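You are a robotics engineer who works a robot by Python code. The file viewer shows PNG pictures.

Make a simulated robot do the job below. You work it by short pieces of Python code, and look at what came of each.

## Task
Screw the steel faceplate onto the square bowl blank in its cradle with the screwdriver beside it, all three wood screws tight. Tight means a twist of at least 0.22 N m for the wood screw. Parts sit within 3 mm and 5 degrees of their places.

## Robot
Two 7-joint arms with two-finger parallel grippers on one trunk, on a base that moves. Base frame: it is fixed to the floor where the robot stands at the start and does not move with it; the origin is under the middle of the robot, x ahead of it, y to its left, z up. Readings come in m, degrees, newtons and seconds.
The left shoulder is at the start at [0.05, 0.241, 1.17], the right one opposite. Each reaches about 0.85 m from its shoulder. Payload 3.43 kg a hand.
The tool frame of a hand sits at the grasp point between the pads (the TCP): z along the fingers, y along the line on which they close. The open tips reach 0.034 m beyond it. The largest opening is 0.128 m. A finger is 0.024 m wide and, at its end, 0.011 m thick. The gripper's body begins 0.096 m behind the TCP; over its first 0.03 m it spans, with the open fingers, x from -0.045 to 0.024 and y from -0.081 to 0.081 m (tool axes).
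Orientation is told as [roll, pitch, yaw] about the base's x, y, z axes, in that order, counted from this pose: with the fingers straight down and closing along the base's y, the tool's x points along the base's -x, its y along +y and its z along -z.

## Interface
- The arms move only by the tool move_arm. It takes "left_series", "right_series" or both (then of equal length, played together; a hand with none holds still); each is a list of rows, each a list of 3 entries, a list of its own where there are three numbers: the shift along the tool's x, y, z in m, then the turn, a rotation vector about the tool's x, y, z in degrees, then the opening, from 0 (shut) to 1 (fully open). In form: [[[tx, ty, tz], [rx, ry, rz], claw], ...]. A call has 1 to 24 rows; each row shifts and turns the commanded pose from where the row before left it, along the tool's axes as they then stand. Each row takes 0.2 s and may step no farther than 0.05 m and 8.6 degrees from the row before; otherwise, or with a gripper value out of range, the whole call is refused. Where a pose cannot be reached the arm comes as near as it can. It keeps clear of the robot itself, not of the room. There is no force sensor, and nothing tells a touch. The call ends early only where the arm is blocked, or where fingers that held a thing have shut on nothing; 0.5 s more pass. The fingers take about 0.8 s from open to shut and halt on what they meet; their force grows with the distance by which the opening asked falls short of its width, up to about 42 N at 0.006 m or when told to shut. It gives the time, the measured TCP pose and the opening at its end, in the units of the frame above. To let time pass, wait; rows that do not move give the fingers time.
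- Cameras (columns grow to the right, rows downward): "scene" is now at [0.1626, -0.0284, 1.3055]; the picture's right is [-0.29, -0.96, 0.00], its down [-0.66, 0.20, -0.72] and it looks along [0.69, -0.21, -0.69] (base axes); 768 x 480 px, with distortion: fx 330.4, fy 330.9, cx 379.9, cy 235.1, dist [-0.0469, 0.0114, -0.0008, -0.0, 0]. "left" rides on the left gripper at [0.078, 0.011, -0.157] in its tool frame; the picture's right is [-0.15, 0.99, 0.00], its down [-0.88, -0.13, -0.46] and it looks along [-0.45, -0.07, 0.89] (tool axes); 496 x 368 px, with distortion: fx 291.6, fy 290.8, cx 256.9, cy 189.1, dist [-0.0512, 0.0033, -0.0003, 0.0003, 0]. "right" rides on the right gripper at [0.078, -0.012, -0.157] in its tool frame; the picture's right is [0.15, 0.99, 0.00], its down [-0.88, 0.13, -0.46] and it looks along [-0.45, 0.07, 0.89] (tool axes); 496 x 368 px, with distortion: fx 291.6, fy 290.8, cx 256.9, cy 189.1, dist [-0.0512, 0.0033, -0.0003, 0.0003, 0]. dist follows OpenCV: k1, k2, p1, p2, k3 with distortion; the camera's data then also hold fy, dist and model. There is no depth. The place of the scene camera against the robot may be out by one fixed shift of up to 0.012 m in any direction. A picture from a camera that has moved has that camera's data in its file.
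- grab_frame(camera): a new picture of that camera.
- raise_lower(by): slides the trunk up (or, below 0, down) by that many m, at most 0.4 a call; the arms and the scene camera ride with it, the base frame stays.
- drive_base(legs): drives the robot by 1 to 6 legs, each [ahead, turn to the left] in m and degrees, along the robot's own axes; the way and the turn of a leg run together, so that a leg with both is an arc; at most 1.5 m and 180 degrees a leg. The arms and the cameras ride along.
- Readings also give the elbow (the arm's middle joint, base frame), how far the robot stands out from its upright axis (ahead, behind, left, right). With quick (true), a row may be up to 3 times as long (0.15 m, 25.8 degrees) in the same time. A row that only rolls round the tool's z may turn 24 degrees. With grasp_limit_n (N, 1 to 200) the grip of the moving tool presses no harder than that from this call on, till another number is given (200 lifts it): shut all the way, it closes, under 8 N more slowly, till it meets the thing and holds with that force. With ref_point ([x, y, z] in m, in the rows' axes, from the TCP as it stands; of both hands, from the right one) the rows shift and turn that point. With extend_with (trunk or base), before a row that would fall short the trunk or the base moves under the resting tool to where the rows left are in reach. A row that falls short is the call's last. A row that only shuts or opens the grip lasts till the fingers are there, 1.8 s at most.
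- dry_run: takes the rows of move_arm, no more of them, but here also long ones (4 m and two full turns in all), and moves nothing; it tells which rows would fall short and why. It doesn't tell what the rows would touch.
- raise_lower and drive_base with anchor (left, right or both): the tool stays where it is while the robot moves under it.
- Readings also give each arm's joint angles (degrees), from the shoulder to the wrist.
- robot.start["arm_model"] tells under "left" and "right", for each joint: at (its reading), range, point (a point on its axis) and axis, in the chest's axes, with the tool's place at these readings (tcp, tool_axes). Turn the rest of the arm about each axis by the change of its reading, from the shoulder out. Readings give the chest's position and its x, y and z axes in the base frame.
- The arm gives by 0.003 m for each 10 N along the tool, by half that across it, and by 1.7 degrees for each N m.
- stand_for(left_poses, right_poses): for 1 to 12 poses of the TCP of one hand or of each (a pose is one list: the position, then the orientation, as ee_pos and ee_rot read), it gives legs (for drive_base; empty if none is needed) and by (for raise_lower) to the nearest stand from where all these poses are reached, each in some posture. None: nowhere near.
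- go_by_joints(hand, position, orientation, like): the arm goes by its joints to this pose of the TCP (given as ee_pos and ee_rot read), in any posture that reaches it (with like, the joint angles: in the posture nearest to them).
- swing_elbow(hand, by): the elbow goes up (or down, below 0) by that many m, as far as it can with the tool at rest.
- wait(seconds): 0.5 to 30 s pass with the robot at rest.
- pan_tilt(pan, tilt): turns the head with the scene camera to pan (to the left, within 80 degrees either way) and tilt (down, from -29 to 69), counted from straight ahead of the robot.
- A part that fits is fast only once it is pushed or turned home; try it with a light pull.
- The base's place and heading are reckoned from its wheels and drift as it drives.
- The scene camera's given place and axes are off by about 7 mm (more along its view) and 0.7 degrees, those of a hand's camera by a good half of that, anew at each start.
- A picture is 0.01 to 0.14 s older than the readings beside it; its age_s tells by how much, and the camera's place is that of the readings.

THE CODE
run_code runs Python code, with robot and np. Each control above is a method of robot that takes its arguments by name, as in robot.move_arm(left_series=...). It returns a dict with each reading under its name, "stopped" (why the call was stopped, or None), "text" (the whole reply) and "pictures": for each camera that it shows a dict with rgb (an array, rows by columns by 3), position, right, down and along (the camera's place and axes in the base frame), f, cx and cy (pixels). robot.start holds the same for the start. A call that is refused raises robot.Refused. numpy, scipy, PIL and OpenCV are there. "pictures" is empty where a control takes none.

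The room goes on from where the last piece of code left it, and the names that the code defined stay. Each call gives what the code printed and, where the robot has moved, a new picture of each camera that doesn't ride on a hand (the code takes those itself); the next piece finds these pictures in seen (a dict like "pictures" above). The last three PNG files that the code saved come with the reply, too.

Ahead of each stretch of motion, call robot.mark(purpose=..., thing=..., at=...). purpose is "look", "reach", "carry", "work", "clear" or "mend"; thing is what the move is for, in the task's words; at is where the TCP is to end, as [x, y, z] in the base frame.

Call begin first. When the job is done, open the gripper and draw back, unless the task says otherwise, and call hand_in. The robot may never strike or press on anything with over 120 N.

Request:
begin()

```text
The code runs in /workdir/runs/start0.
clock: 0.0
left_ee_pos: [0.3684, 0.059, 1.094]
left_ee_rot: [-0.1, 0.0, 0.0]
left_opening: 0.1279
left_joint angles: [100.0, 21.9, -71.0, 105.8, -74.2, 108.9, -92.0]
left_elbow: [0.3385, 0.34, 1.2289]
right_ee_pos: [0.386, -0.2116, 1.1104]
right_ee_rot: [0.0, -0.1, -0.1]
right_opening: 0.128
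right_joint angles: [99.1, 47.0, -66.9, 110.5, -72.4, 115.2, -111.3]
right_elbow: [0.2705, -0.4576, 1.2126]
trunk travel left (down, up): [-0.341, 0.06]
robot x, y, heading: [-0.003, 0.0011, -0.0]
stands out: [0.431, 0.28, 0.402, 0.524]
chest position: [0.0001, -0.0007, 1.1709]
chest axes: [[1.0, 0.0, 0.0], [0.0, 1.0, 0.0], [0.0, 0.0, 1.0]]
head pan, tilt: [-17.0, 43.7]
at 0 s; pictures: scene
```

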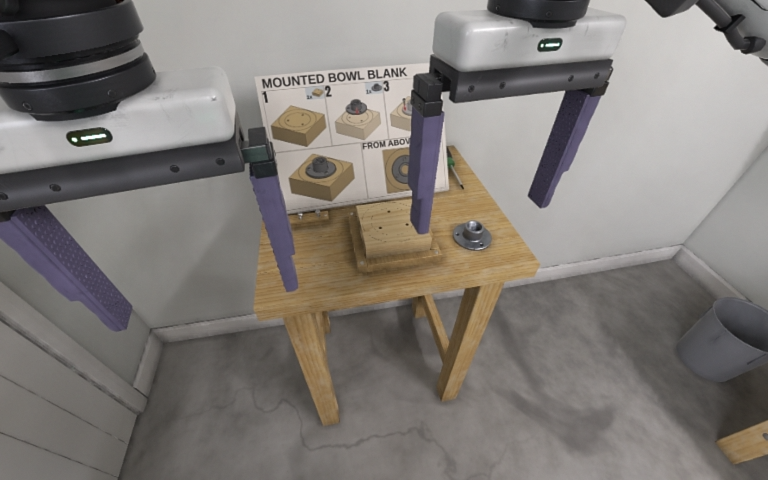

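```python
from PIL import Image
import cv2, json
print(robot.start.keys())
print(robot.start['text'] if 'text' in robot.start else '')
print(robot.start['arm_model'])
pics={}
for c in ['scene','left','right']:
    r=robot.grab_frame(camera=c)
    p=r['pictures'][c]; pics[c]=p
    print(c,{k:v for k,v in p.items() if k!='rgb'})
def save(p,name,box=None,s=2):
    im=Image.fromarray(p['rgb'] if isinstance(p,dict) else p)
    if box: im=im.crop(box)
    im=im.resize((int(im.width*s),int(im.height*s)),Image.LANCZOS); im.save(name)
save(pics['scene'],'s.png',(240,50,560,330),4)
save(pics['left'],'l.png');save(pics['right'],'r.png')
```

```text
dict_keys(['stopped', 'text', 'clock', 'left_ee_pos', 'left_ee_rot', 'left_opening', 'left_joint angles', 'left_elbow', 'right_ee_pos', 'right_ee_rot', 'right_opening', 'right_joint angles', 'right_elbow', 'trunk travel left (down, up)', 'robot x, y, heading', 'stands out', 'chest position', 'chest axes', 'head pan, tilt', 'pictures', 'arm_model'])
clock: 0.0
left_ee_pos: [0.3684, 0.059, 1.094]
left_ee_rot: [-0.1, 0.0, 0.0]
left_opening: 0.1279
left_joint angles: [100.0, 21.9, -71.0, 105.8, -74.2, 108.9, -92.0]
left_elbow: [0.3385, 0.34, 1.2289]
right_ee_pos: [0.386, -0.2116, 1.1104]
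right_ee_rot: [0.0, -0.1, -0.1]
right_opening: 0.128
right_joint angles: [99.1, 47.0, -66.9, 110.5, -72.4, 115.2, -111.3]
right_elbow: [0.2705, -0.4576, 1.2126]
trunk travel left (down, up): [-0.341, 0.06]
robot x, y, heading: [-0.003, 0.0011, -0.0]
stands out: [0.431, 0.28, 0.402, 0.524]
chest position: [0.0001, -0.0007, 1.1709]
chest axes: [[1.0, 0.0, 0.0], [0.0, 1.0, 0.0], [0.0, 0.0, 1.0]]
head pan, tilt: [-17.0, 43.7]
{'left': {'at': [99.99, 21.95, -71.05, 105.76, -74.18, 108.88, -91.95], 'range': [[-66.0, 170.0], [-23.0, 147.0], [-147.0, 147.0], [2.0, 144.0], [-164.0, 164.0], [-115.0, 115.0], [-172.0, 172.0]], 'point': [[0.05, 0.1768, 0.0], [0.05, 0.2412, 0.0], [0.135, 0.2759, 0.015], [0.339, 0.3395, 0.0575], [0.3613, 0.2511, 0.0937], [0.368, 0.0582, 0.1596], [0.368, 0.0582, 0.1046]], 'axis': [[0.0, -1.0, 0.0], [-0.1735, 0.0, 0.9848], [-0.9135, -0.3738, -0.1609], [0.2836, -0.3013, -0.9104], [-0.0327, 0.9458, -0.3232], [0.9994, 0.0347, 0.0005], [-0.0004, -0.0005, 1.0]], 'slides': [False, False, False, False, False, False, False], 'tcp': [0.3681, 0.0583, -0.0764], 'tool_axes': [[-1.0, -0.0007, -0.0004], [-0.0007, 1.0, 0.0005], [0.0004, 0.0005, -1.0]]}, 'right': {'at': [99.07, 47.04, -66.86, 110.49, -72.4, 115.16, -111.3], 'range': [[-66.0, 170.0], [-23.0, 147.0], [-147.0, 147.0], [2.0, 144.0], [-164.0, 164.0], [-115.0, 115.0], [-172.0, 172.0]], 'point': [[0.05, -0.1767, 0.0], [0.05, -0.2411, 0.0], [0.1126, -0.3092, 0.01], [0.2707, -0.4555, 0.0432], [0.3191, -0.3839, 0.0895], [0.3862, -0.2118, 0.1762], [0.3862, -0.2118, 0.1212]], 'axis': [[0.0, -1.0, 0.0], [0.1577, 0.0, -0.9875], [0.673, -0.7318, 0.1074], [-0.4289, -0.2678, 0.8627], [0.3288, 0.8432, 0.4252], [-0.9317, 0.3633, 0.0], [0.0, 0.0, -1.0]], 'slides': [False, False, False, False, False, False, False], 'tcp': [0.3862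, -0.2118, -0.0598], 'tool_axes': [[-1.0, 0.0001, 0.0], [0.0001, 1.0, 0.0], [0.0, 0.0, -1.0]]}}
scene {'position': array([ 0.1626, -0.0284,  1.3055]), 'right': array([-0.2932, -0.9561,  0.    ]), 'down': array([-0.6611,  0.2027, -0.7224]), 'along': array([ 0.6907, -0.2118, -0.6915]), 'f': 330.4, 'cx': 379.9, 'cy': 235.1, 'fy': 330.9, 'dist': array([-0.0469,  0.0114, -0.0008, -0.    ,  0.    ]), 'model': 'radial', 'age_s': 0.054}
left {'position': array([0.2897, 0.0705, 1.2504]), 'right': array([ 0.1451,  0.9894, -0.    ]), 'down': array([ 0.8803, -0.1291,  0.4564]), 'along': array([ 0.4516, -0.0662, -0.8898]), 'f': 291.6, 'cx': 256.9, 'cy': 189.1, 'fy': 290.8, 'dist': array([-0.0512,  0.0033, -0.0003,  0.0003,  0.    ]), 'model': 'radial', 'age_s': 0.048}
right {'position': array([ 0.3076, -0.2225,  1.2671]), 'right': array([-0.147 ,  0.9891, -0.001 ]), 'down': array([0.88  , 0.1312, 0.4564]), 'along': array([ 0.4515,  0.0662, -0.8898]), 'f': 291.6, 'cx': 256.9, 'cy': 189.1, 'fy': 290.8, 'dist': array([-0.0512,  0.0033, -0.0003,  0.0003,  0.    ]), 'model': 'radial', 'age_s': 0.052}
at 0 s; pictures: s.png, l.png, r.png
```

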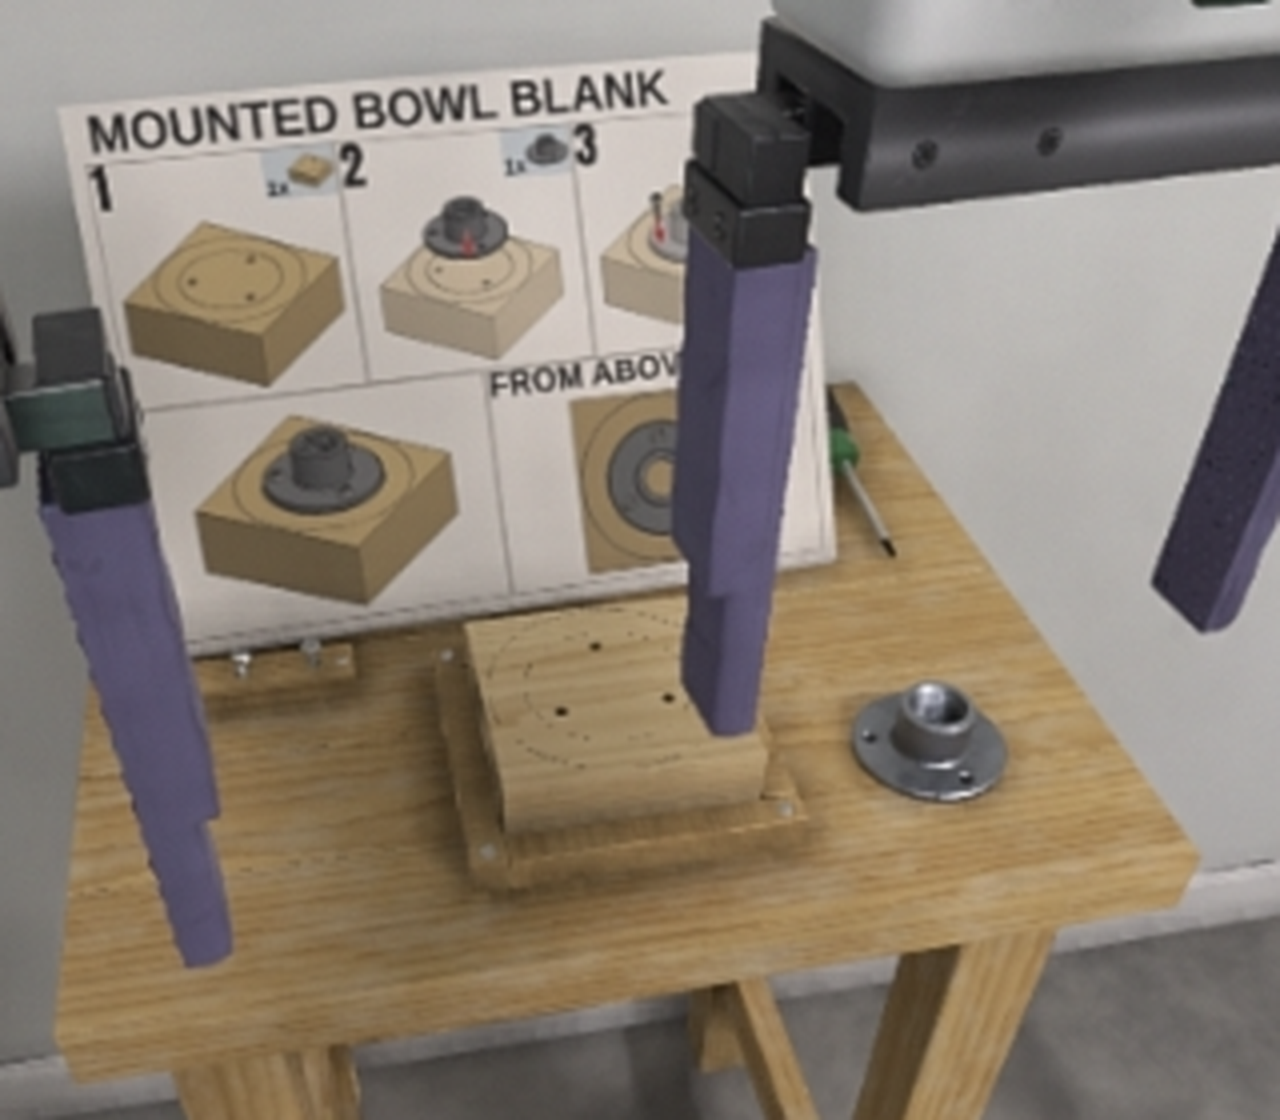

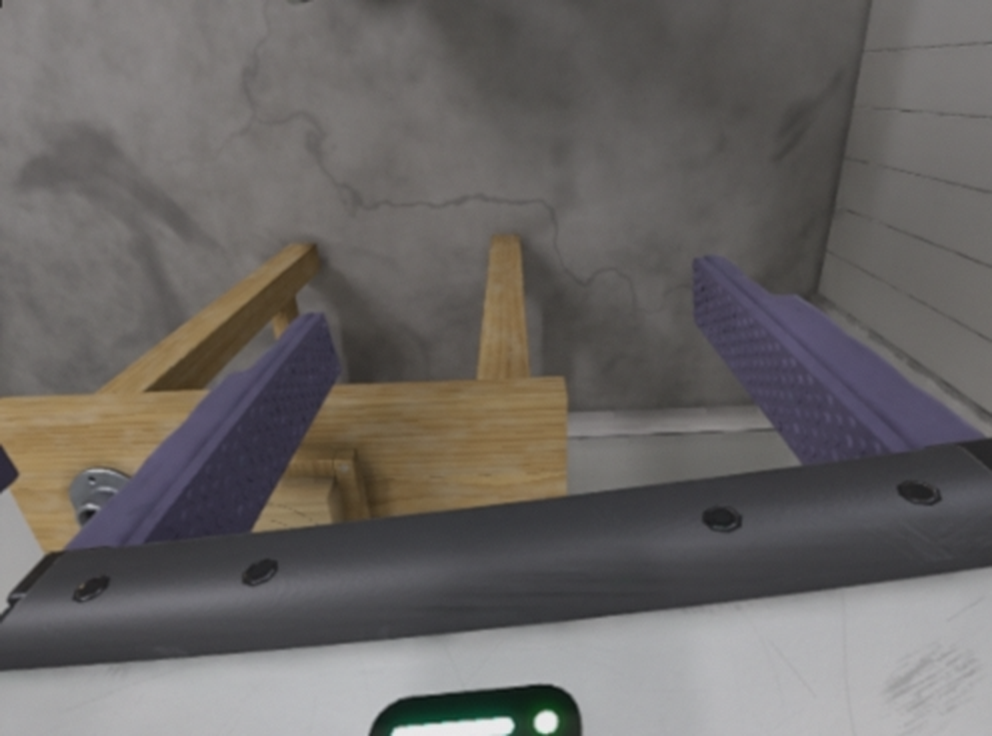

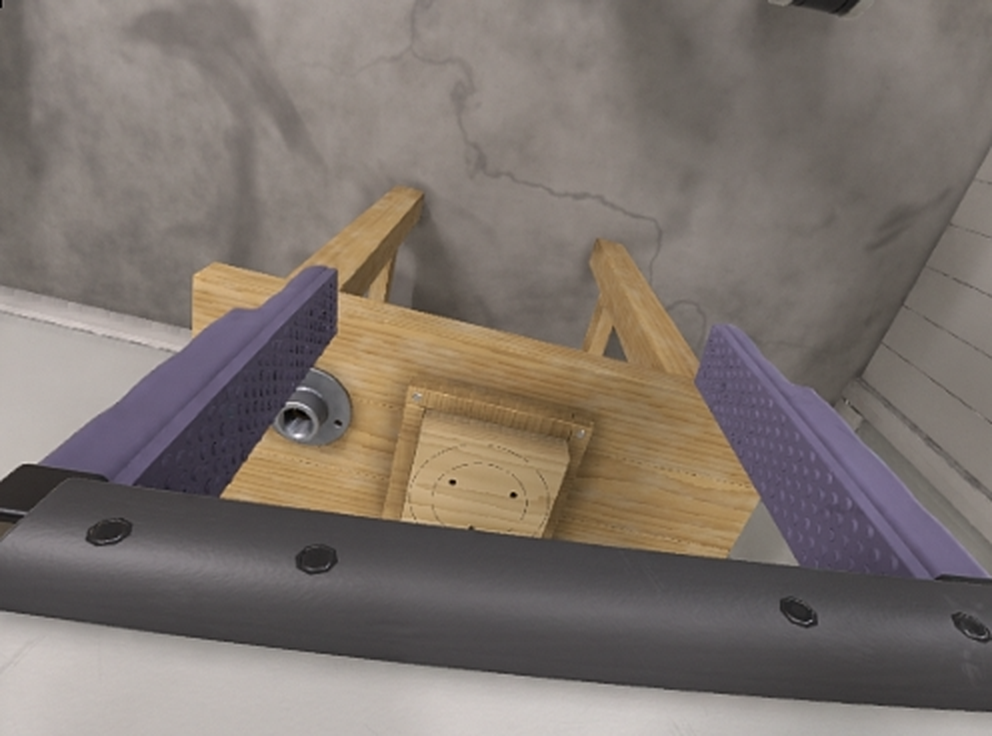

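```python
from scipy.spatial.transform import Rotation as Rot
from scipy.optimize import least_squares
np.set_printoptions(precision=4,suppress=True,linewidth=160)
def Kof(p): return np.array([[p['f'],0,p['cx']],[0,p.get('fy',p['f']),p['cy']],[0,0,1.]])
def Rc(p):
    M=np.array([p['right'],p['down'],p['along']],float).T
    u,_,v=np.linalg.svd(M); return u@v
def ray(p,uv):
    n=cv2.undistortPoints(np.array([[uv]],float),Kof(p),np.array(p['dist'],float))[0,0]
    d=Rc(p)@np.array([n[0],n[1],1]); return np.array(p['position'],float),d/np.linalg.norm(d)
def proj(p,X):
    X=np.atleast_2d(X); c=(X-p['position'])@Rc(p)
    return cv2.projectPoints(c,np.zeros(3),np.zeros(3),Kof(p),np.array(p['dist'],float))[0][:,0]
def onz(p,uv,z):
    o,d=ray(p,uv); return o+d*(z-o[2])/d[2]
def tri(*obs):
    A=np.zeros((3,3));b=np.zeros(3);rs=[ray(p,uv) for p,uv in obs]
    for o,d in rs:
        M=np.eye(3)-np.outer(d,d);A+=M;b+=M@o
    X=np.linalg.solve(A,b)
    return X,[round(float(np.linalg.norm(np.cross(X-o,d))),4) for o,d in rs]
def uc(u,v,box,s): return (box[0]+(u+.5)/s-.5, box[1]+(v+.5)/s-.5)
S,L,R=pics['scene'],pics['left'],pics['right']
sb=(240,50)
for n,a,b in [('A',(561,711),(513,495)),('B',(668,698),(452,482)),('C',(595,646),(471,527)),('tabFR',(1199,853),(193,274)),('cr1',(487,852),(581,434)),('cr2',(785,810),(417,396)),('fph',(869,736),(337,423))]:
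    print(n,tri((S,uc(*a,sb,4)),(R,uc(*b,(0,0),2))))
print('tabFL',tri((S,uc(57,1043,sb,4)),(L,uc(567,392,(0,0),2))))
save(S,'s.png',(400,130,520,270),8)
save(S,'s2.png',(270,180,390,270),8)
```

```text
A (array([ 0.6371, -0.1747,  0.8505]), [0.0014, 0.0014])
B (array([ 0.6307, -0.2304,  0.8504]), [0.0013, 0.0013])
C (array([ 0.6812, -0.2076,  0.8499]), [0.0019, 0.0019])
tabFR (array([ 0.482 , -0.4602,  0.8146]), [0.0012, 0.0012])
cr1 (array([ 0.5833, -0.1202,  0.819 ]), [0.0012, 0.0012])
cr2 (array([ 0.5644, -0.2704,  0.8213]), [0.0012, 0.0012])
fph (array([ 0.6109, -0.3428,  0.8099]), [0.0016, 0.0016])
tabFL (array([0.5124, 0.0801, 0.8457]), [0.0005, 0.0005])
at 0 s; pictures: s.png, s2.png
```

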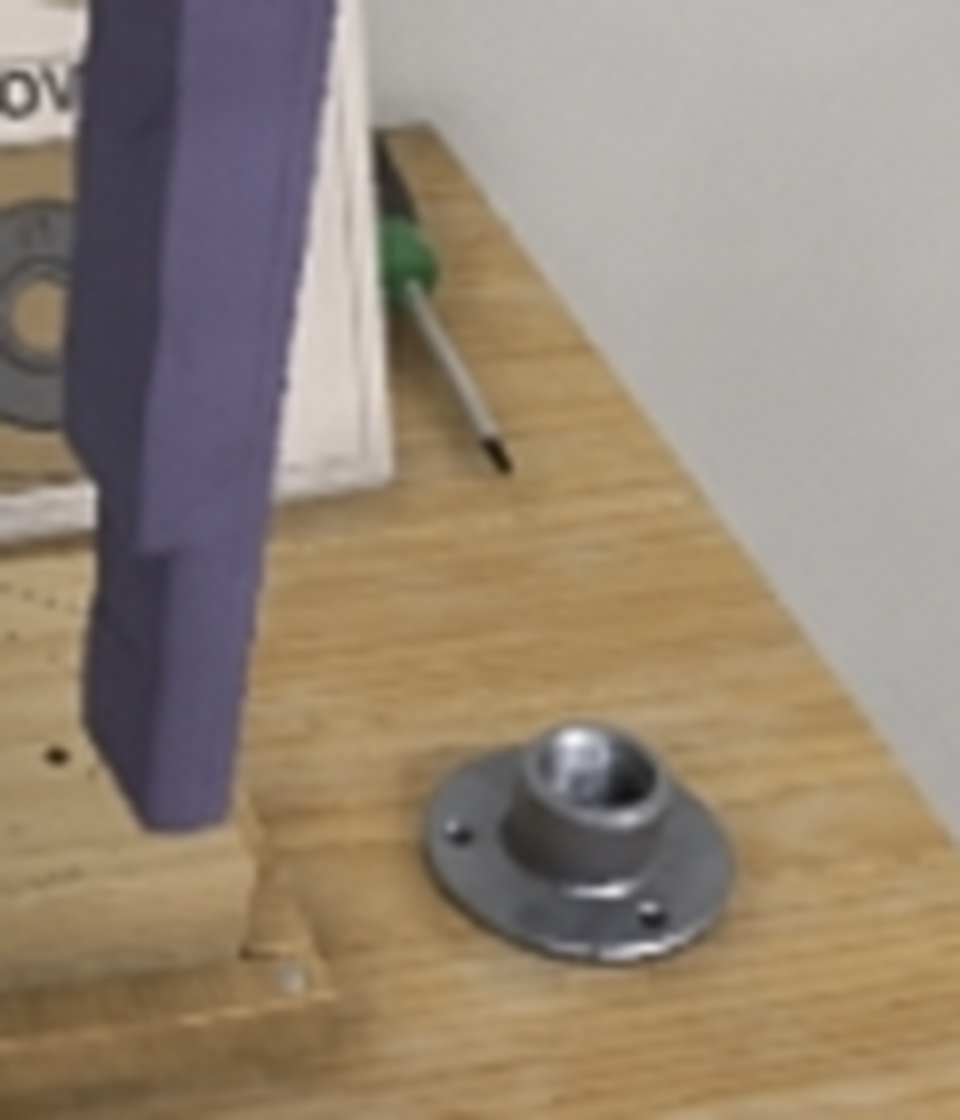

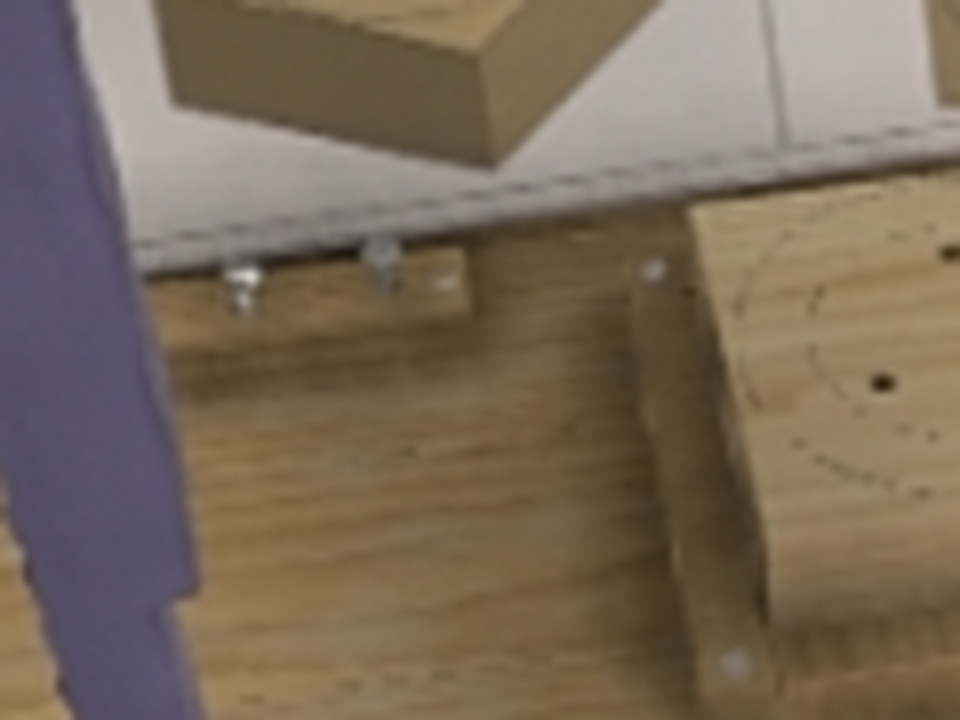

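```python
for n,a,z in [('tip',(892,553),.805),('shaft/handle',(845,462),.815),('handle far',(832,390),.815),('tab BR',(853,382),.80),('tabFR',(1199,853),.8),('tabFL',(57,1043),.8),('card BR',(836,560),.80),('card BL',(190,657),.8),('scr1',(240,658),.84),('scr2',(310,648),.84),('fp',(930,750),.808),('fp top',(937,705),.835),('blank FL',(502,790),.85),('blank BL',(466,624),.85),('blank FR',(765,750),.85)]:
    print(n,onz(S,uc(*a,sb,4),z))
for z in [0.95,1.0,1.05,1.1]: print(z,onz(S,uc(59,107,sb,4),z),onz(S,uc(750,53,sb,4),z))
save(S,'s.png',None,2)
```

```text
tip [ 0.7683 -0.4378  0.805 ]
shaft/handle [ 0.8623 -0.4486  0.815 ]
handle far [ 0.9564 -0.4838  0.815 ]
tab BR [ 0.9874 -0.5189  0.8   ]
tabFR [ 0.4925 -0.4723  0.8   ]
tabFL [0.5467 0.0912 0.8   ]
card BR [ 0.7779 -0.4034  0.8   ]
card BL [0.802  0.0066 0.8   ]
scr1 [ 0.7424 -0.0224  0.84  ]
scr2 [ 0.7396 -0.0606  0.84  ]
fp [ 0.5947 -0.3704  0.808 ]
fp top [ 0.6009 -0.3721  0.835 ]
blank FL [ 0.594 -0.131  0.85 ]
blank BL [ 0.7224 -0.1454  0.85  ]
blank FR [ 0.5824 -0.2629  0.85  ]
0.95 [1.3408 0.0328 0.95  ] [ 1.3014 -0.5506  0.95  ]
1.0 [1.1751 0.0242 1.    ] [ 1.1413 -0.4771  1.    ]
1.05 [1.0094 0.0156 1.05  ] [ 0.9811 -0.4037  1.05  ]
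1.1 [0.8437 0.007  1.1   ] [ 0.8209 -0.3303  1.1   ]
at 0 s; pictures: s.png
```

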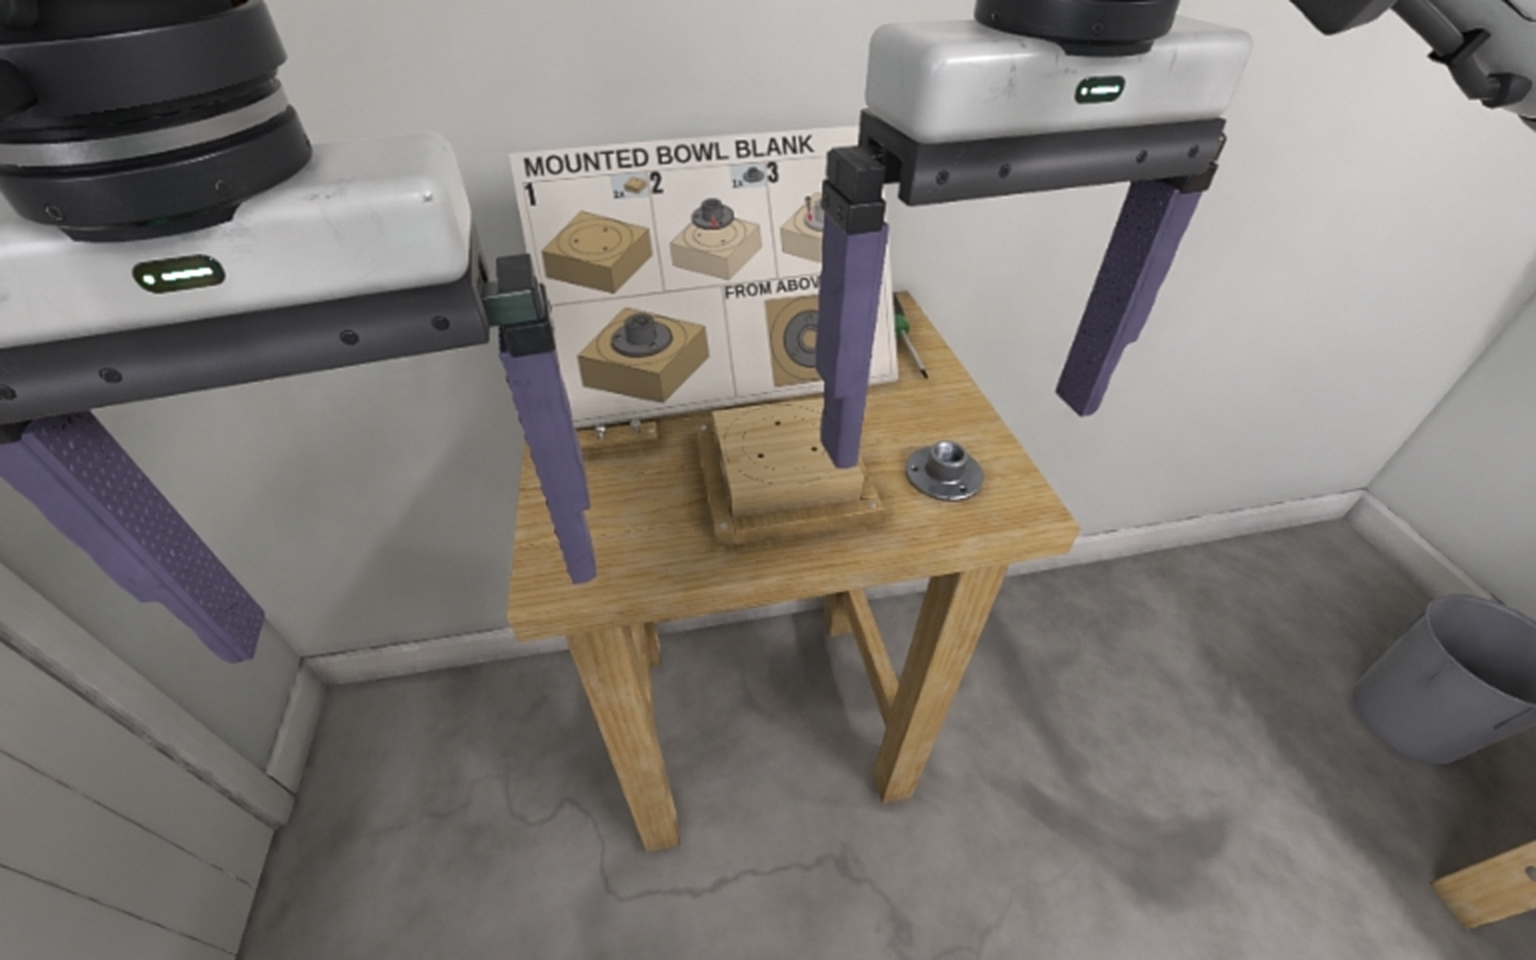

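```python
print('legs',onz(S,(330,425),0),onz(S,(448,400),0))
print('left top',onz(L,(150,0),0),onz(L,(250,0),0),onz(R,(250,0),0),onz(R,(330,0),0),onz(R,(410,3),0))
r=robot.grab_frame(camera='left'); print({k:v for k,v in r.items() if k not in('pictures',)})
lp=[[0.74,0.016,0.865,0,0,0],[0.74,-0.06,0.865,0,0,0],[0.63,-0.23,0.90,0,0,0],[0.68,-0.207,0.9,0,0,0],[0.68,-0.207,1.05,0,0,0],[0.63,-0.23,1.05,0,0,0]]
rp=[[0.597,-0.371,0.85,0,0,0],[0.65,-0.204,0.9,0,0,0],[0.82,-0.445,0.83,0,-50,-5]]
print(robot.stand_for(left_poses=lp,right_poses=rp))
AM=robot.start['arm_model']
def fk(hand,q,chest=(0,0,1.1709),head=0):
    m=AM[hand];Rm=np.eye(3);t=np.zeros(3);pts=[]
    for i in range(7):
        p=np.array(m['point'][i]);a=np.array(m['axis'][i]);a=a/np.linalg.norm(a)
        pts.append(Rm@p+t)
        Ri=Rot.from_rotvec(a*np.radians(q[i]-m['at'][i])).as_matrix()
        t=t+Rm@(p-Ri@p);Rm=Rm@Ri
    H=Rot.from_euler('z',head,degrees=True).as_matrix()
    return H@(Rm@np.array(m['tcp'])+t)+chest,H@Rm@np.array(m['tool_axes']).T,[H@p+chest for p in pts]
print(fk('left',robot.start['left_joint angles'])[:2])
```

```text
legs [0.5727 0.0342 0.    ] [ 0.5273 -0.4103  0.    ]
left top [ 0.0883 -0.2993  0.    ] [0.1462 0.0658 0.    ] [ 0.1699 -0.2703  0.    ] [0.1242 0.0245 0.    ] [0.0825 0.3269 0.    ]
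{'stopped': None, 'text': 'taken', 'taken': ''}
{'stopped': None, 'text': 'legs: [[0.0, -18.4], [0.2372, 0.0], [0.0, 3.4]]\nby: 0.0', 'legs': [[0.0, -18.4], [0.2372, 0.0], [0.0, 3.4]], 'by': 0.0, 'pictures': {}}
(array([0.3679, 0.058 , 1.0947]), array([[-1.    ,  0.0017,  0.0014],
       [ 0.0017,  1.    ,  0.0004],
       [-0.0014,  0.0004, -1.    ]]))
at 0 s; pictures: scene
```

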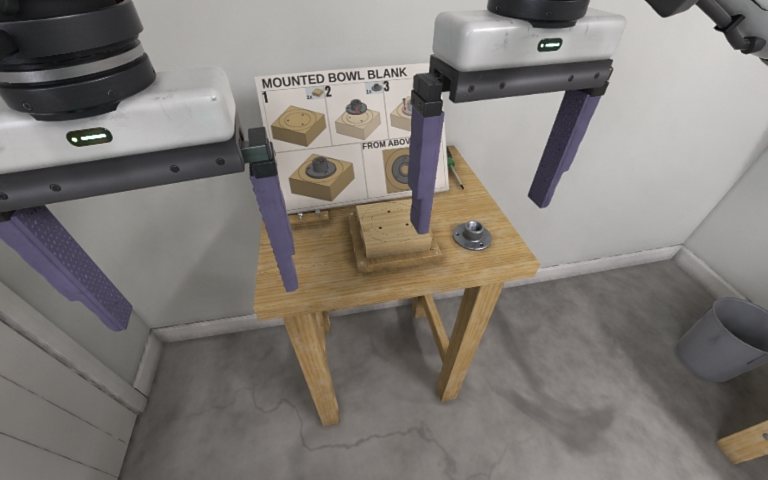

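```python
R0=np.diag([-1.,1,-1])
def rpy2R(e): return Rot.from_euler('xyz',e,degrees=True).as_matrix()@R0
def R2rpy(M): return Rot.from_matrix(M@R0.T).as_euler('xyz',degrees=True)
def ik(hand,p,M,chest,head,q0=None,w=0.003):
    rg=np.array(AM[hand]['range']);q0=np.array(q0 if q0 is not None else AM[hand]['at'],float)
    mid=rg.mean(1);hw=(rg[:,1]-rg[:,0])/2
    def f(q):
        t,Rm,_=fk(hand,q,chest,head)
        return np.r_[(t-p)*3,Rot.from_matrix(Rm@M.T).as_rotvec(),w*((q-mid)/hw)**4]
    s=least_squares(f,np.clip(q0,rg[:,0]+1,rg[:,1]-1),bounds=(rg[:,0],rg[:,1]),max_nfev=60)
    q=s.x;return q,np.linalg.norm(s.fun[:6]),np.min(np.minimum(q-rg[:,0],rg[:,1]-q))
LP=[[0.74,0.016,0.865,0,0,-6],[0.74,-0.06,0.865,0,0,-6],[0.63,-0.23,0.90,0,0,-20],[0.68,-0.207,1.05,0,0,0],[0.63,-0.23,1.05,0,0,0],[0.637,-0.175,1.05,0,0,0],[0.6,-0.12,1.1,-50,0,-6]]
RP=[[0.597,-0.371,0.85,0,0,0],[0.65,-0.204,0.9,0,0,0],[0.82,-0.445,0.83,0,-50,-5],[0.6,-0.22,1.03,0,-90,84]]
for st in [(0.225,-0.075,-15),(0.22,-0.15,-8),(0.20,-0.11,-20),(0.25,-0.14,-12)]:
    print(st)
    for h,PP in (('left',LP),('right',RP)):
        for P in PP:
            q,e,m=ik(h,np.array(P[:3]),rpy2R(P[3:]),np.array([st[0],st[1],1.171]),st[2])
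            print(' ',h,P,q.round(0),round(e,3),round(m))
```

```text
(0.225, -0.075, -15)
  left [0.74, 0.016, 0.865, 0, 0, -6] [  87.   45.  -99.   98.  -94.   80. -117.] 0.0 35
  left [0.74, -0.06, 0.865, 0, 0, -6] [  88.   32. -100.   90.  -92.   79. -112.] 0.0 36
  left [0.63, -0.23, 0.9, 0, 0, -20] [  94.    4. -101.   85.  -85.   80. -105.] 0.0 27
  left [0.68, -0.207, 1.05, 0, 0, 0] [ 114.    6. -103.   76.  -64.   87.  -99.] 0.0 28
  left [0.63, -0.23, 1.05, 0, 0, 0] [ 116.    3. -101.   81.  -63.   85.  -91.] 0.0 26
  left [0.637, -0.175, 1.05, 0, 0, 0] [ 117.   13. -102.   92.  -64.   84.  -91.] 0.0 31
  left [0.6, -0.12, 1.1, -50, 0, -6] [  79.   57.  -60.  127.  -73.   61. -101.] 0.0 17
  right [0.597, -0.371, 0.85, 0, 0, 0] [  86.   44. -100.  106.  -97.   78. -132.] 0.0 37
  right [0.65, -0.204, 0.9, 0, 0, 0] [  94.   14. -102.   91.  -86.   79. -119.] 0.0 36
  right [0.82, -0.445, 0.83, 0, -50, -5] [  67.   40.  -91.   84. -152.   39. -116.] 0.0 12
  right [0.6, -0.22, 1.03, 0, -90, 84] [  99.   49. -129.  103. -154.  -55. -131.] 0.0 10
(0.22, -0.15, -8)
  left [0.74, 0.016, 0.865, 0, 0, -6] [  87.   45.  -99.   93.  -93.   80. -129.] 0.0 35
  left [0.74, -0.06, 0.865, 0, 0, -6] [  88.   33. -100.   89.  -91.   79. -122.] 0.0 36
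  left [0.63, -0.23, 0.9, 0, 0, -20] [  95.    8. -102.   92.  -86.   79. -110.] 0.0 31
  left [0.68, -0.207, 1.05, 0, 0, 0] [ 115.   10. -103.   81.  -64.   86. -105.] 0.0 29
  left [0.63, -0.23, 1.05, 0, 0, 0] [ 117.    8. -102.   88.  -63.   84.  -96.] 0.0 31
  left [0.637, -0.175, 1.05, 0, 0, 0] [ 117.   18. -101.   96.  -65.   85.  -97.] 0.0 30
  left [0.6, -0.12, 1.1, -50, 0, -6] [  74.   59.  -54.  123.  -64.   67. -116.] 0.0 21
  right [0.597, -0.371, 0.85, 0, 0, 0] [  86.   43. -101.  113.  -98.   79. -117.] 0.0 31
  right [0.65, -0.204, 0.9, 0, 0, 0] [  94.   11. -102.   91.  -86.   79. -109.] 0.0 34
  right [0.82, -0.445, 0.83, 0, -50, -5] [  73.   42. -101.   93. -160.   48.  -97.] 0.0 4
  right [0.6, -0.22, 1.03, 0, -90, 84] [  95.   52. -124.  113. -149.  -40. -138.] 0.0 15
(0.2, -0.11, -20)
  left [0.74, 0.016, 0.865, 0, 0, -6] [  85.   57.  -97.  100.  -94.   80. -123.] 0.0 35
  left [0.74, -0.06, 0.865, 0, 0, -6] [  87.   44.  -99.   94.  -93.   80. -116.] 0.0 35
  left [0.63, -0.23, 0.9, 0, 0, -20] [  95.   17. -102.   93.  -86.   79. -105.] 0.0 36
  left [0.68, -0.207, 1.05, 0, 0, 0] [ 115.   19. -105.   84.  -66.   87.  -99.] 0.0 28
  left [0.63, -0.23, 1.05, 0, 0, 0] [ 117.   16. -104.   90.  -64.   85.  -91.] 0.0 30
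  left [0.637, -0.175, 1.05, 0, 0, 0] [ 118.   26. -104.   99.  -65.   85.  -92.] 0.0 30
  left [0.6, -0.12, 1.1, -50, 0, -6] [  71.   70.  -51.  128.  -66.   63. -110.] 0.0 16
  right [0.597, -0.371, 0.85, 0, 0, 0] [  87.   29. -101.   95.  -94.   78. -133.] 0.0 37
  right [0.65, -0.204, 0.9, 0, 0, 0] [  92.   -1.  -99.   75.  -85.   81. -125.] 0.0 22
  right [0.82, -0.445, 0.83, 0, -50, -5] [  75.   25. -101.   72. -148.   36. -112.] 0.0 16
  right [0.6, -0.22, 1.03, 0, -90, 84] [  97.   33. -127.   94. -148.  -55. -132.] 0.0 16
(0.25, -0.14, -12)
  left [0.74, 0.016, 0.865, 0, 0, -6] [  86.   53.  -98.  105.  -95.   80. -121.] 0.0 35
  left [0.74, -0.06, 0.865, 0, 0, -6] [  88.   40. -100.  100.  -94.   79. -114.] 0.0 36
  left [0.63, -0.23, 0.9, 0, 0, -20] [  96.   11. -102.  100.  -86.   78. -101.] 0.0 34
  left [0.68, -0.207, 1.05, 0, 0, 0] [ 117.   15. -103.   91.  -64.   85.  -96.] 0.0 30
  left [0.63, -0.23, 1.05, 0, 0, 0] [ 118.   11. -100.   96.  -63.   83.  -87.] 0.0 32
  left [0.637, -0.175, 1.05, 0, 0, 0] [ 118.   22. -100.  105.  -65.   85.  -89.] 0.0 30
  left [0.6, -0.12, 1.1, -50, 0, -6] [  71.   66.  -50.  132.  -65.   64. -109.] 0.0 12
  right [0.597, -0.371, 0.85, 0, 0, 0] [  86.   42. -101.  116.  -99.   79. -117.] 0.0 28
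  right [0.65, -0.204, 0.9, 0, 0, 0] [  95.    9. -102.   95.  -86.   79. -107.] 0.0 32
  right [0.82, -0.445, 0.83, 0, -50, -5] [  67.   42.  -94.   96. -161.   50. -103.] 0.0 3
  right [0.6, -0.22, 1.03, 0, -90, 84] [  96.   50. -125.  115. -150.  -41. -138.] 0.0 14
at 0 s; pictures: none, as the robot has not moved
```

```python
robot.mark(purpose="reach",thing="steel faceplate",at=[0.529,-0.414,1.11])
st=robot.drive_base(legs=[[0,-36],[0.238,20]])
print(st['text'])
print({k:v for k,v in st.items() if k not in('pictures','text')})
def grab(c): return robot.grab_frame(camera=c)['pictures'][c]
def savef(p,name,box=None,s=2):
    save(p,name,box,s)
S1,L1,R1=grab('scene'),grab('left'),grab('right')
save(L1,'l.png');save(R1,'r.png')
```

```text
clock: 3.8
left_ee_pos: [0.5885, -0.1487, 1.0929]
left_ee_rot: [0.0, 0.0, -15.9]
left_opening: 0.1279
left_joint angles: [100.0, 21.9, -71.0, 105.6, -74.2, 108.9, -92.0]
left_elbow: [0.6371, 0.1299, 1.2268]
right_ee_pos: [0.5301, -0.4127, 1.1114]
right_ee_rot: [0.1, -0.1, -15.9]
right_opening: 0.128
right_joint angles: [99.1, 47.0, -66.8, 110.5, -72.4, 115.2, -111.2]
right_elbow: [0.355, -0.6145, 1.2114]
trunk travel left (down, up): [-0.341, 0.06]
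robot x, y, heading: [0.2193, -0.1037, -16.0]
stands out: [0.431, 0.28, 0.401, 0.524]
chest position: [0.218, -0.1056, 1.169]
chest axes: [[0.9616, -0.2743, -0.0003], [0.2743, 0.9616, -0.0001], [0.0004, 0.0, 1.0]]
head pan, tilt: [-17.0, 43.8]
{'stopped': None, 'clock': 3.8, 'left_ee_pos': [0.5885, -0.1487, 1.0929], 'left_ee_rot': [0.0, 0.0, -15.9], 'left_opening': 0.1279, 'left_joint angles': [100.0, 21.9, -71.0, 105.6, -74.2, 108.9, -92.0], 'left_elbow': [0.6371, 0.1299, 1.2268], 'right_ee_pos': [0.5301, -0.4127, 1.1114], 'right_ee_rot': [0.1, -0.1, -15.9], 'right_opening': 0.128, 'right_joint angles': [99.1, 47.0, -66.8, 110.5, -72.4, 115.2, -111.2], 'right_elbow': [0.355, -0.6145, 1.2114], 'trunk travel left (down, up)': [-0.341, 0.06], 'robot x, y, heading': [0.2193, -0.1037, -16.0], 'stands out': [0.431, 0.28, 0.401, 0.524], 'chest position': [0.218, -0.1056, 1.169], 'chest axes': [[0.9616, -0.2743, -0.0003], [0.2743, 0.9616, -0.0001], [0.0004, 0.0, 1.0]], 'head pan, tilt': [-17.0, 43.8]}
at 4 s; pictures: scene, l.png, r.png
```

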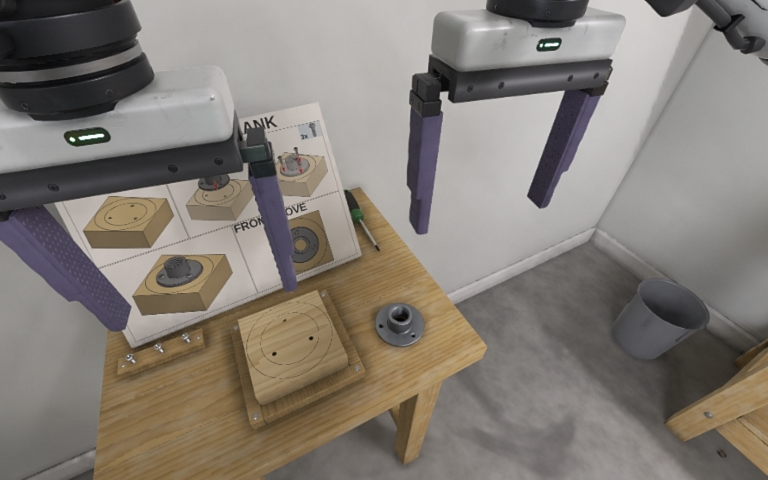

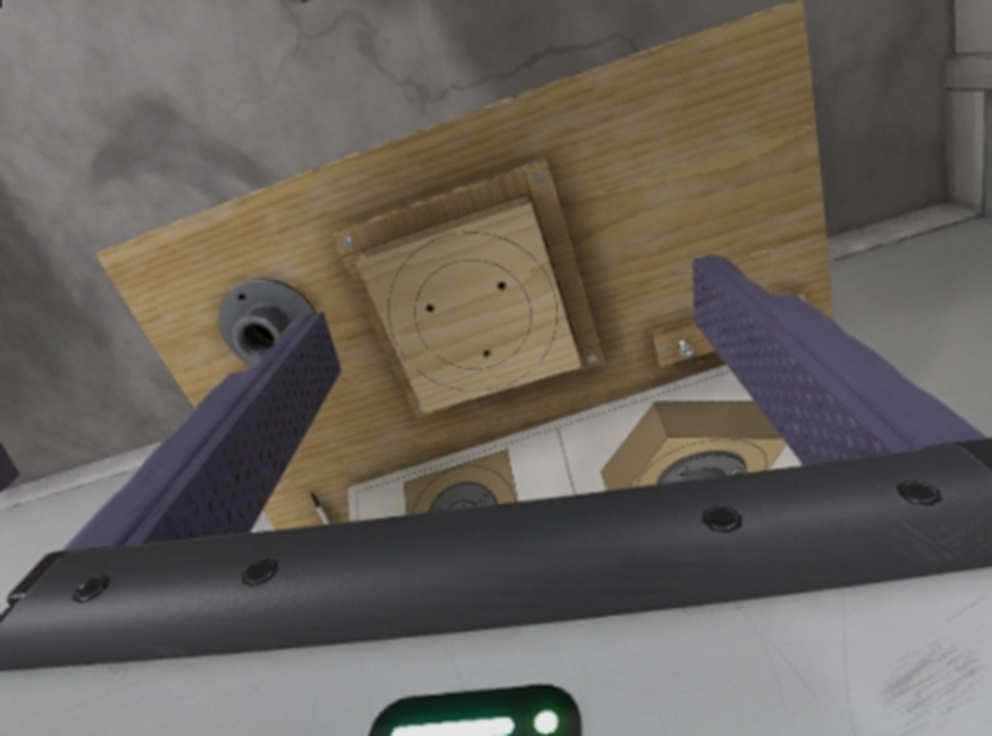

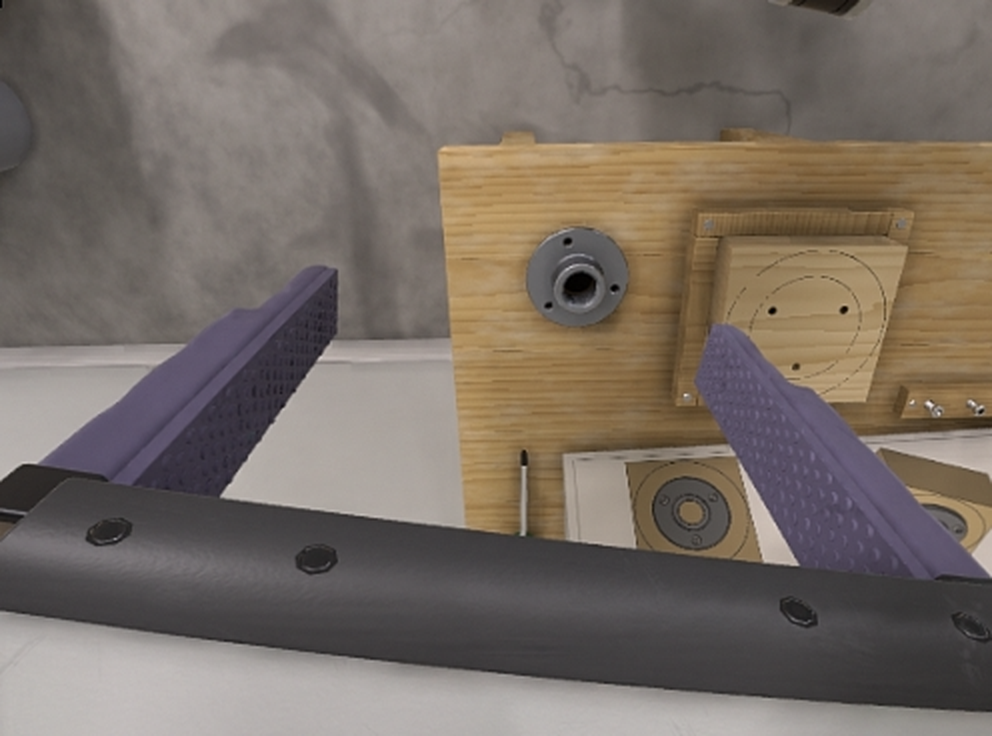

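```python
def grabn(c,n=6):
    ps=[grab(c) for _ in range(n)]
    p=dict(ps[-1]);p['rgb']=np.mean([q['rgb'].astype(float) for q in ps],0).round().astype(np.uint8)
    p['sd']=float(np.std([q['rgb'].astype(float) for q in ps],0).mean())
    p['psd']=np.std([q['position'] for q in ps],0)
    return p
S1,L1,R1=grabn('scene'),grabn('left'),grabn('right')
for p in(S1,L1,R1):print({k:v for k,v in p.items() if k!='rgb'})
st1=st
save(S1,'a.png',(220,90,440,370),5)
save(S1,'b.png',(100,280,380,440),5)
save(R1,'c.png',(240,90,496,290),5)
```

```text
{'position': array([ 0.366 , -0.1759,  1.3054]), 'right': array([-0.5442, -0.839 ,  0.0002]), 'down': array([-0.5804,  0.3763, -0.7222]), 'along': array([ 0.6058, -0.3931, -0.6917]), 'f': 330.4, 'cx': 379.9, 'cy': 235.1, 'fy': 330.9, 'dist': array([-0.0469,  0.0114, -0.0008, -0.    ,  0.    ]), 'model': 'radial', 'age_s': 0.034, 'sd': 0.6819812288393022, 'psd': array([0., 0., 0.])}
{'position': array([ 0.5154, -0.1158,  1.2496]), 'right': array([0.413 , 0.9107, 0.0012]), 'down': array([ 0.8107, -0.3682,  0.4551]), 'along': array([ 0.4149, -0.187 , -0.8905]), 'f': 291.6, 'cx': 256.9, 'cy': 189.1, 'fy': 290.8, 'dist': array([-0.0512,  0.0033, -0.0003,  0.0003,  0.    ]), 'model': 'radial', 'age_s': 0.027, 'sd': 4.841720105380374, 'psd': array([0., 0., 0.])}
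{'position': array([ 0.4525, -0.4028,  1.2684]), 'right': array([0.1303, 0.9914, 0.0004]), 'down': array([ 0.8828, -0.1162,  0.4551]), 'along': array([ 0.4513, -0.059 , -0.8904]), 'f': 291.6, 'cx': 256.9, 'cy': 189.1, 'fy': 290.8, 'dist': array([-0.0512,  0.0033, -0.0003,  0.0003,  0.    ]), 'model': 'radial', 'age_s': 0.032, 'sd': 2.855126334658901, 'psd': array([0., 0., 0.])}
at 4 s; pictures: a.png, b.png, c.png
```

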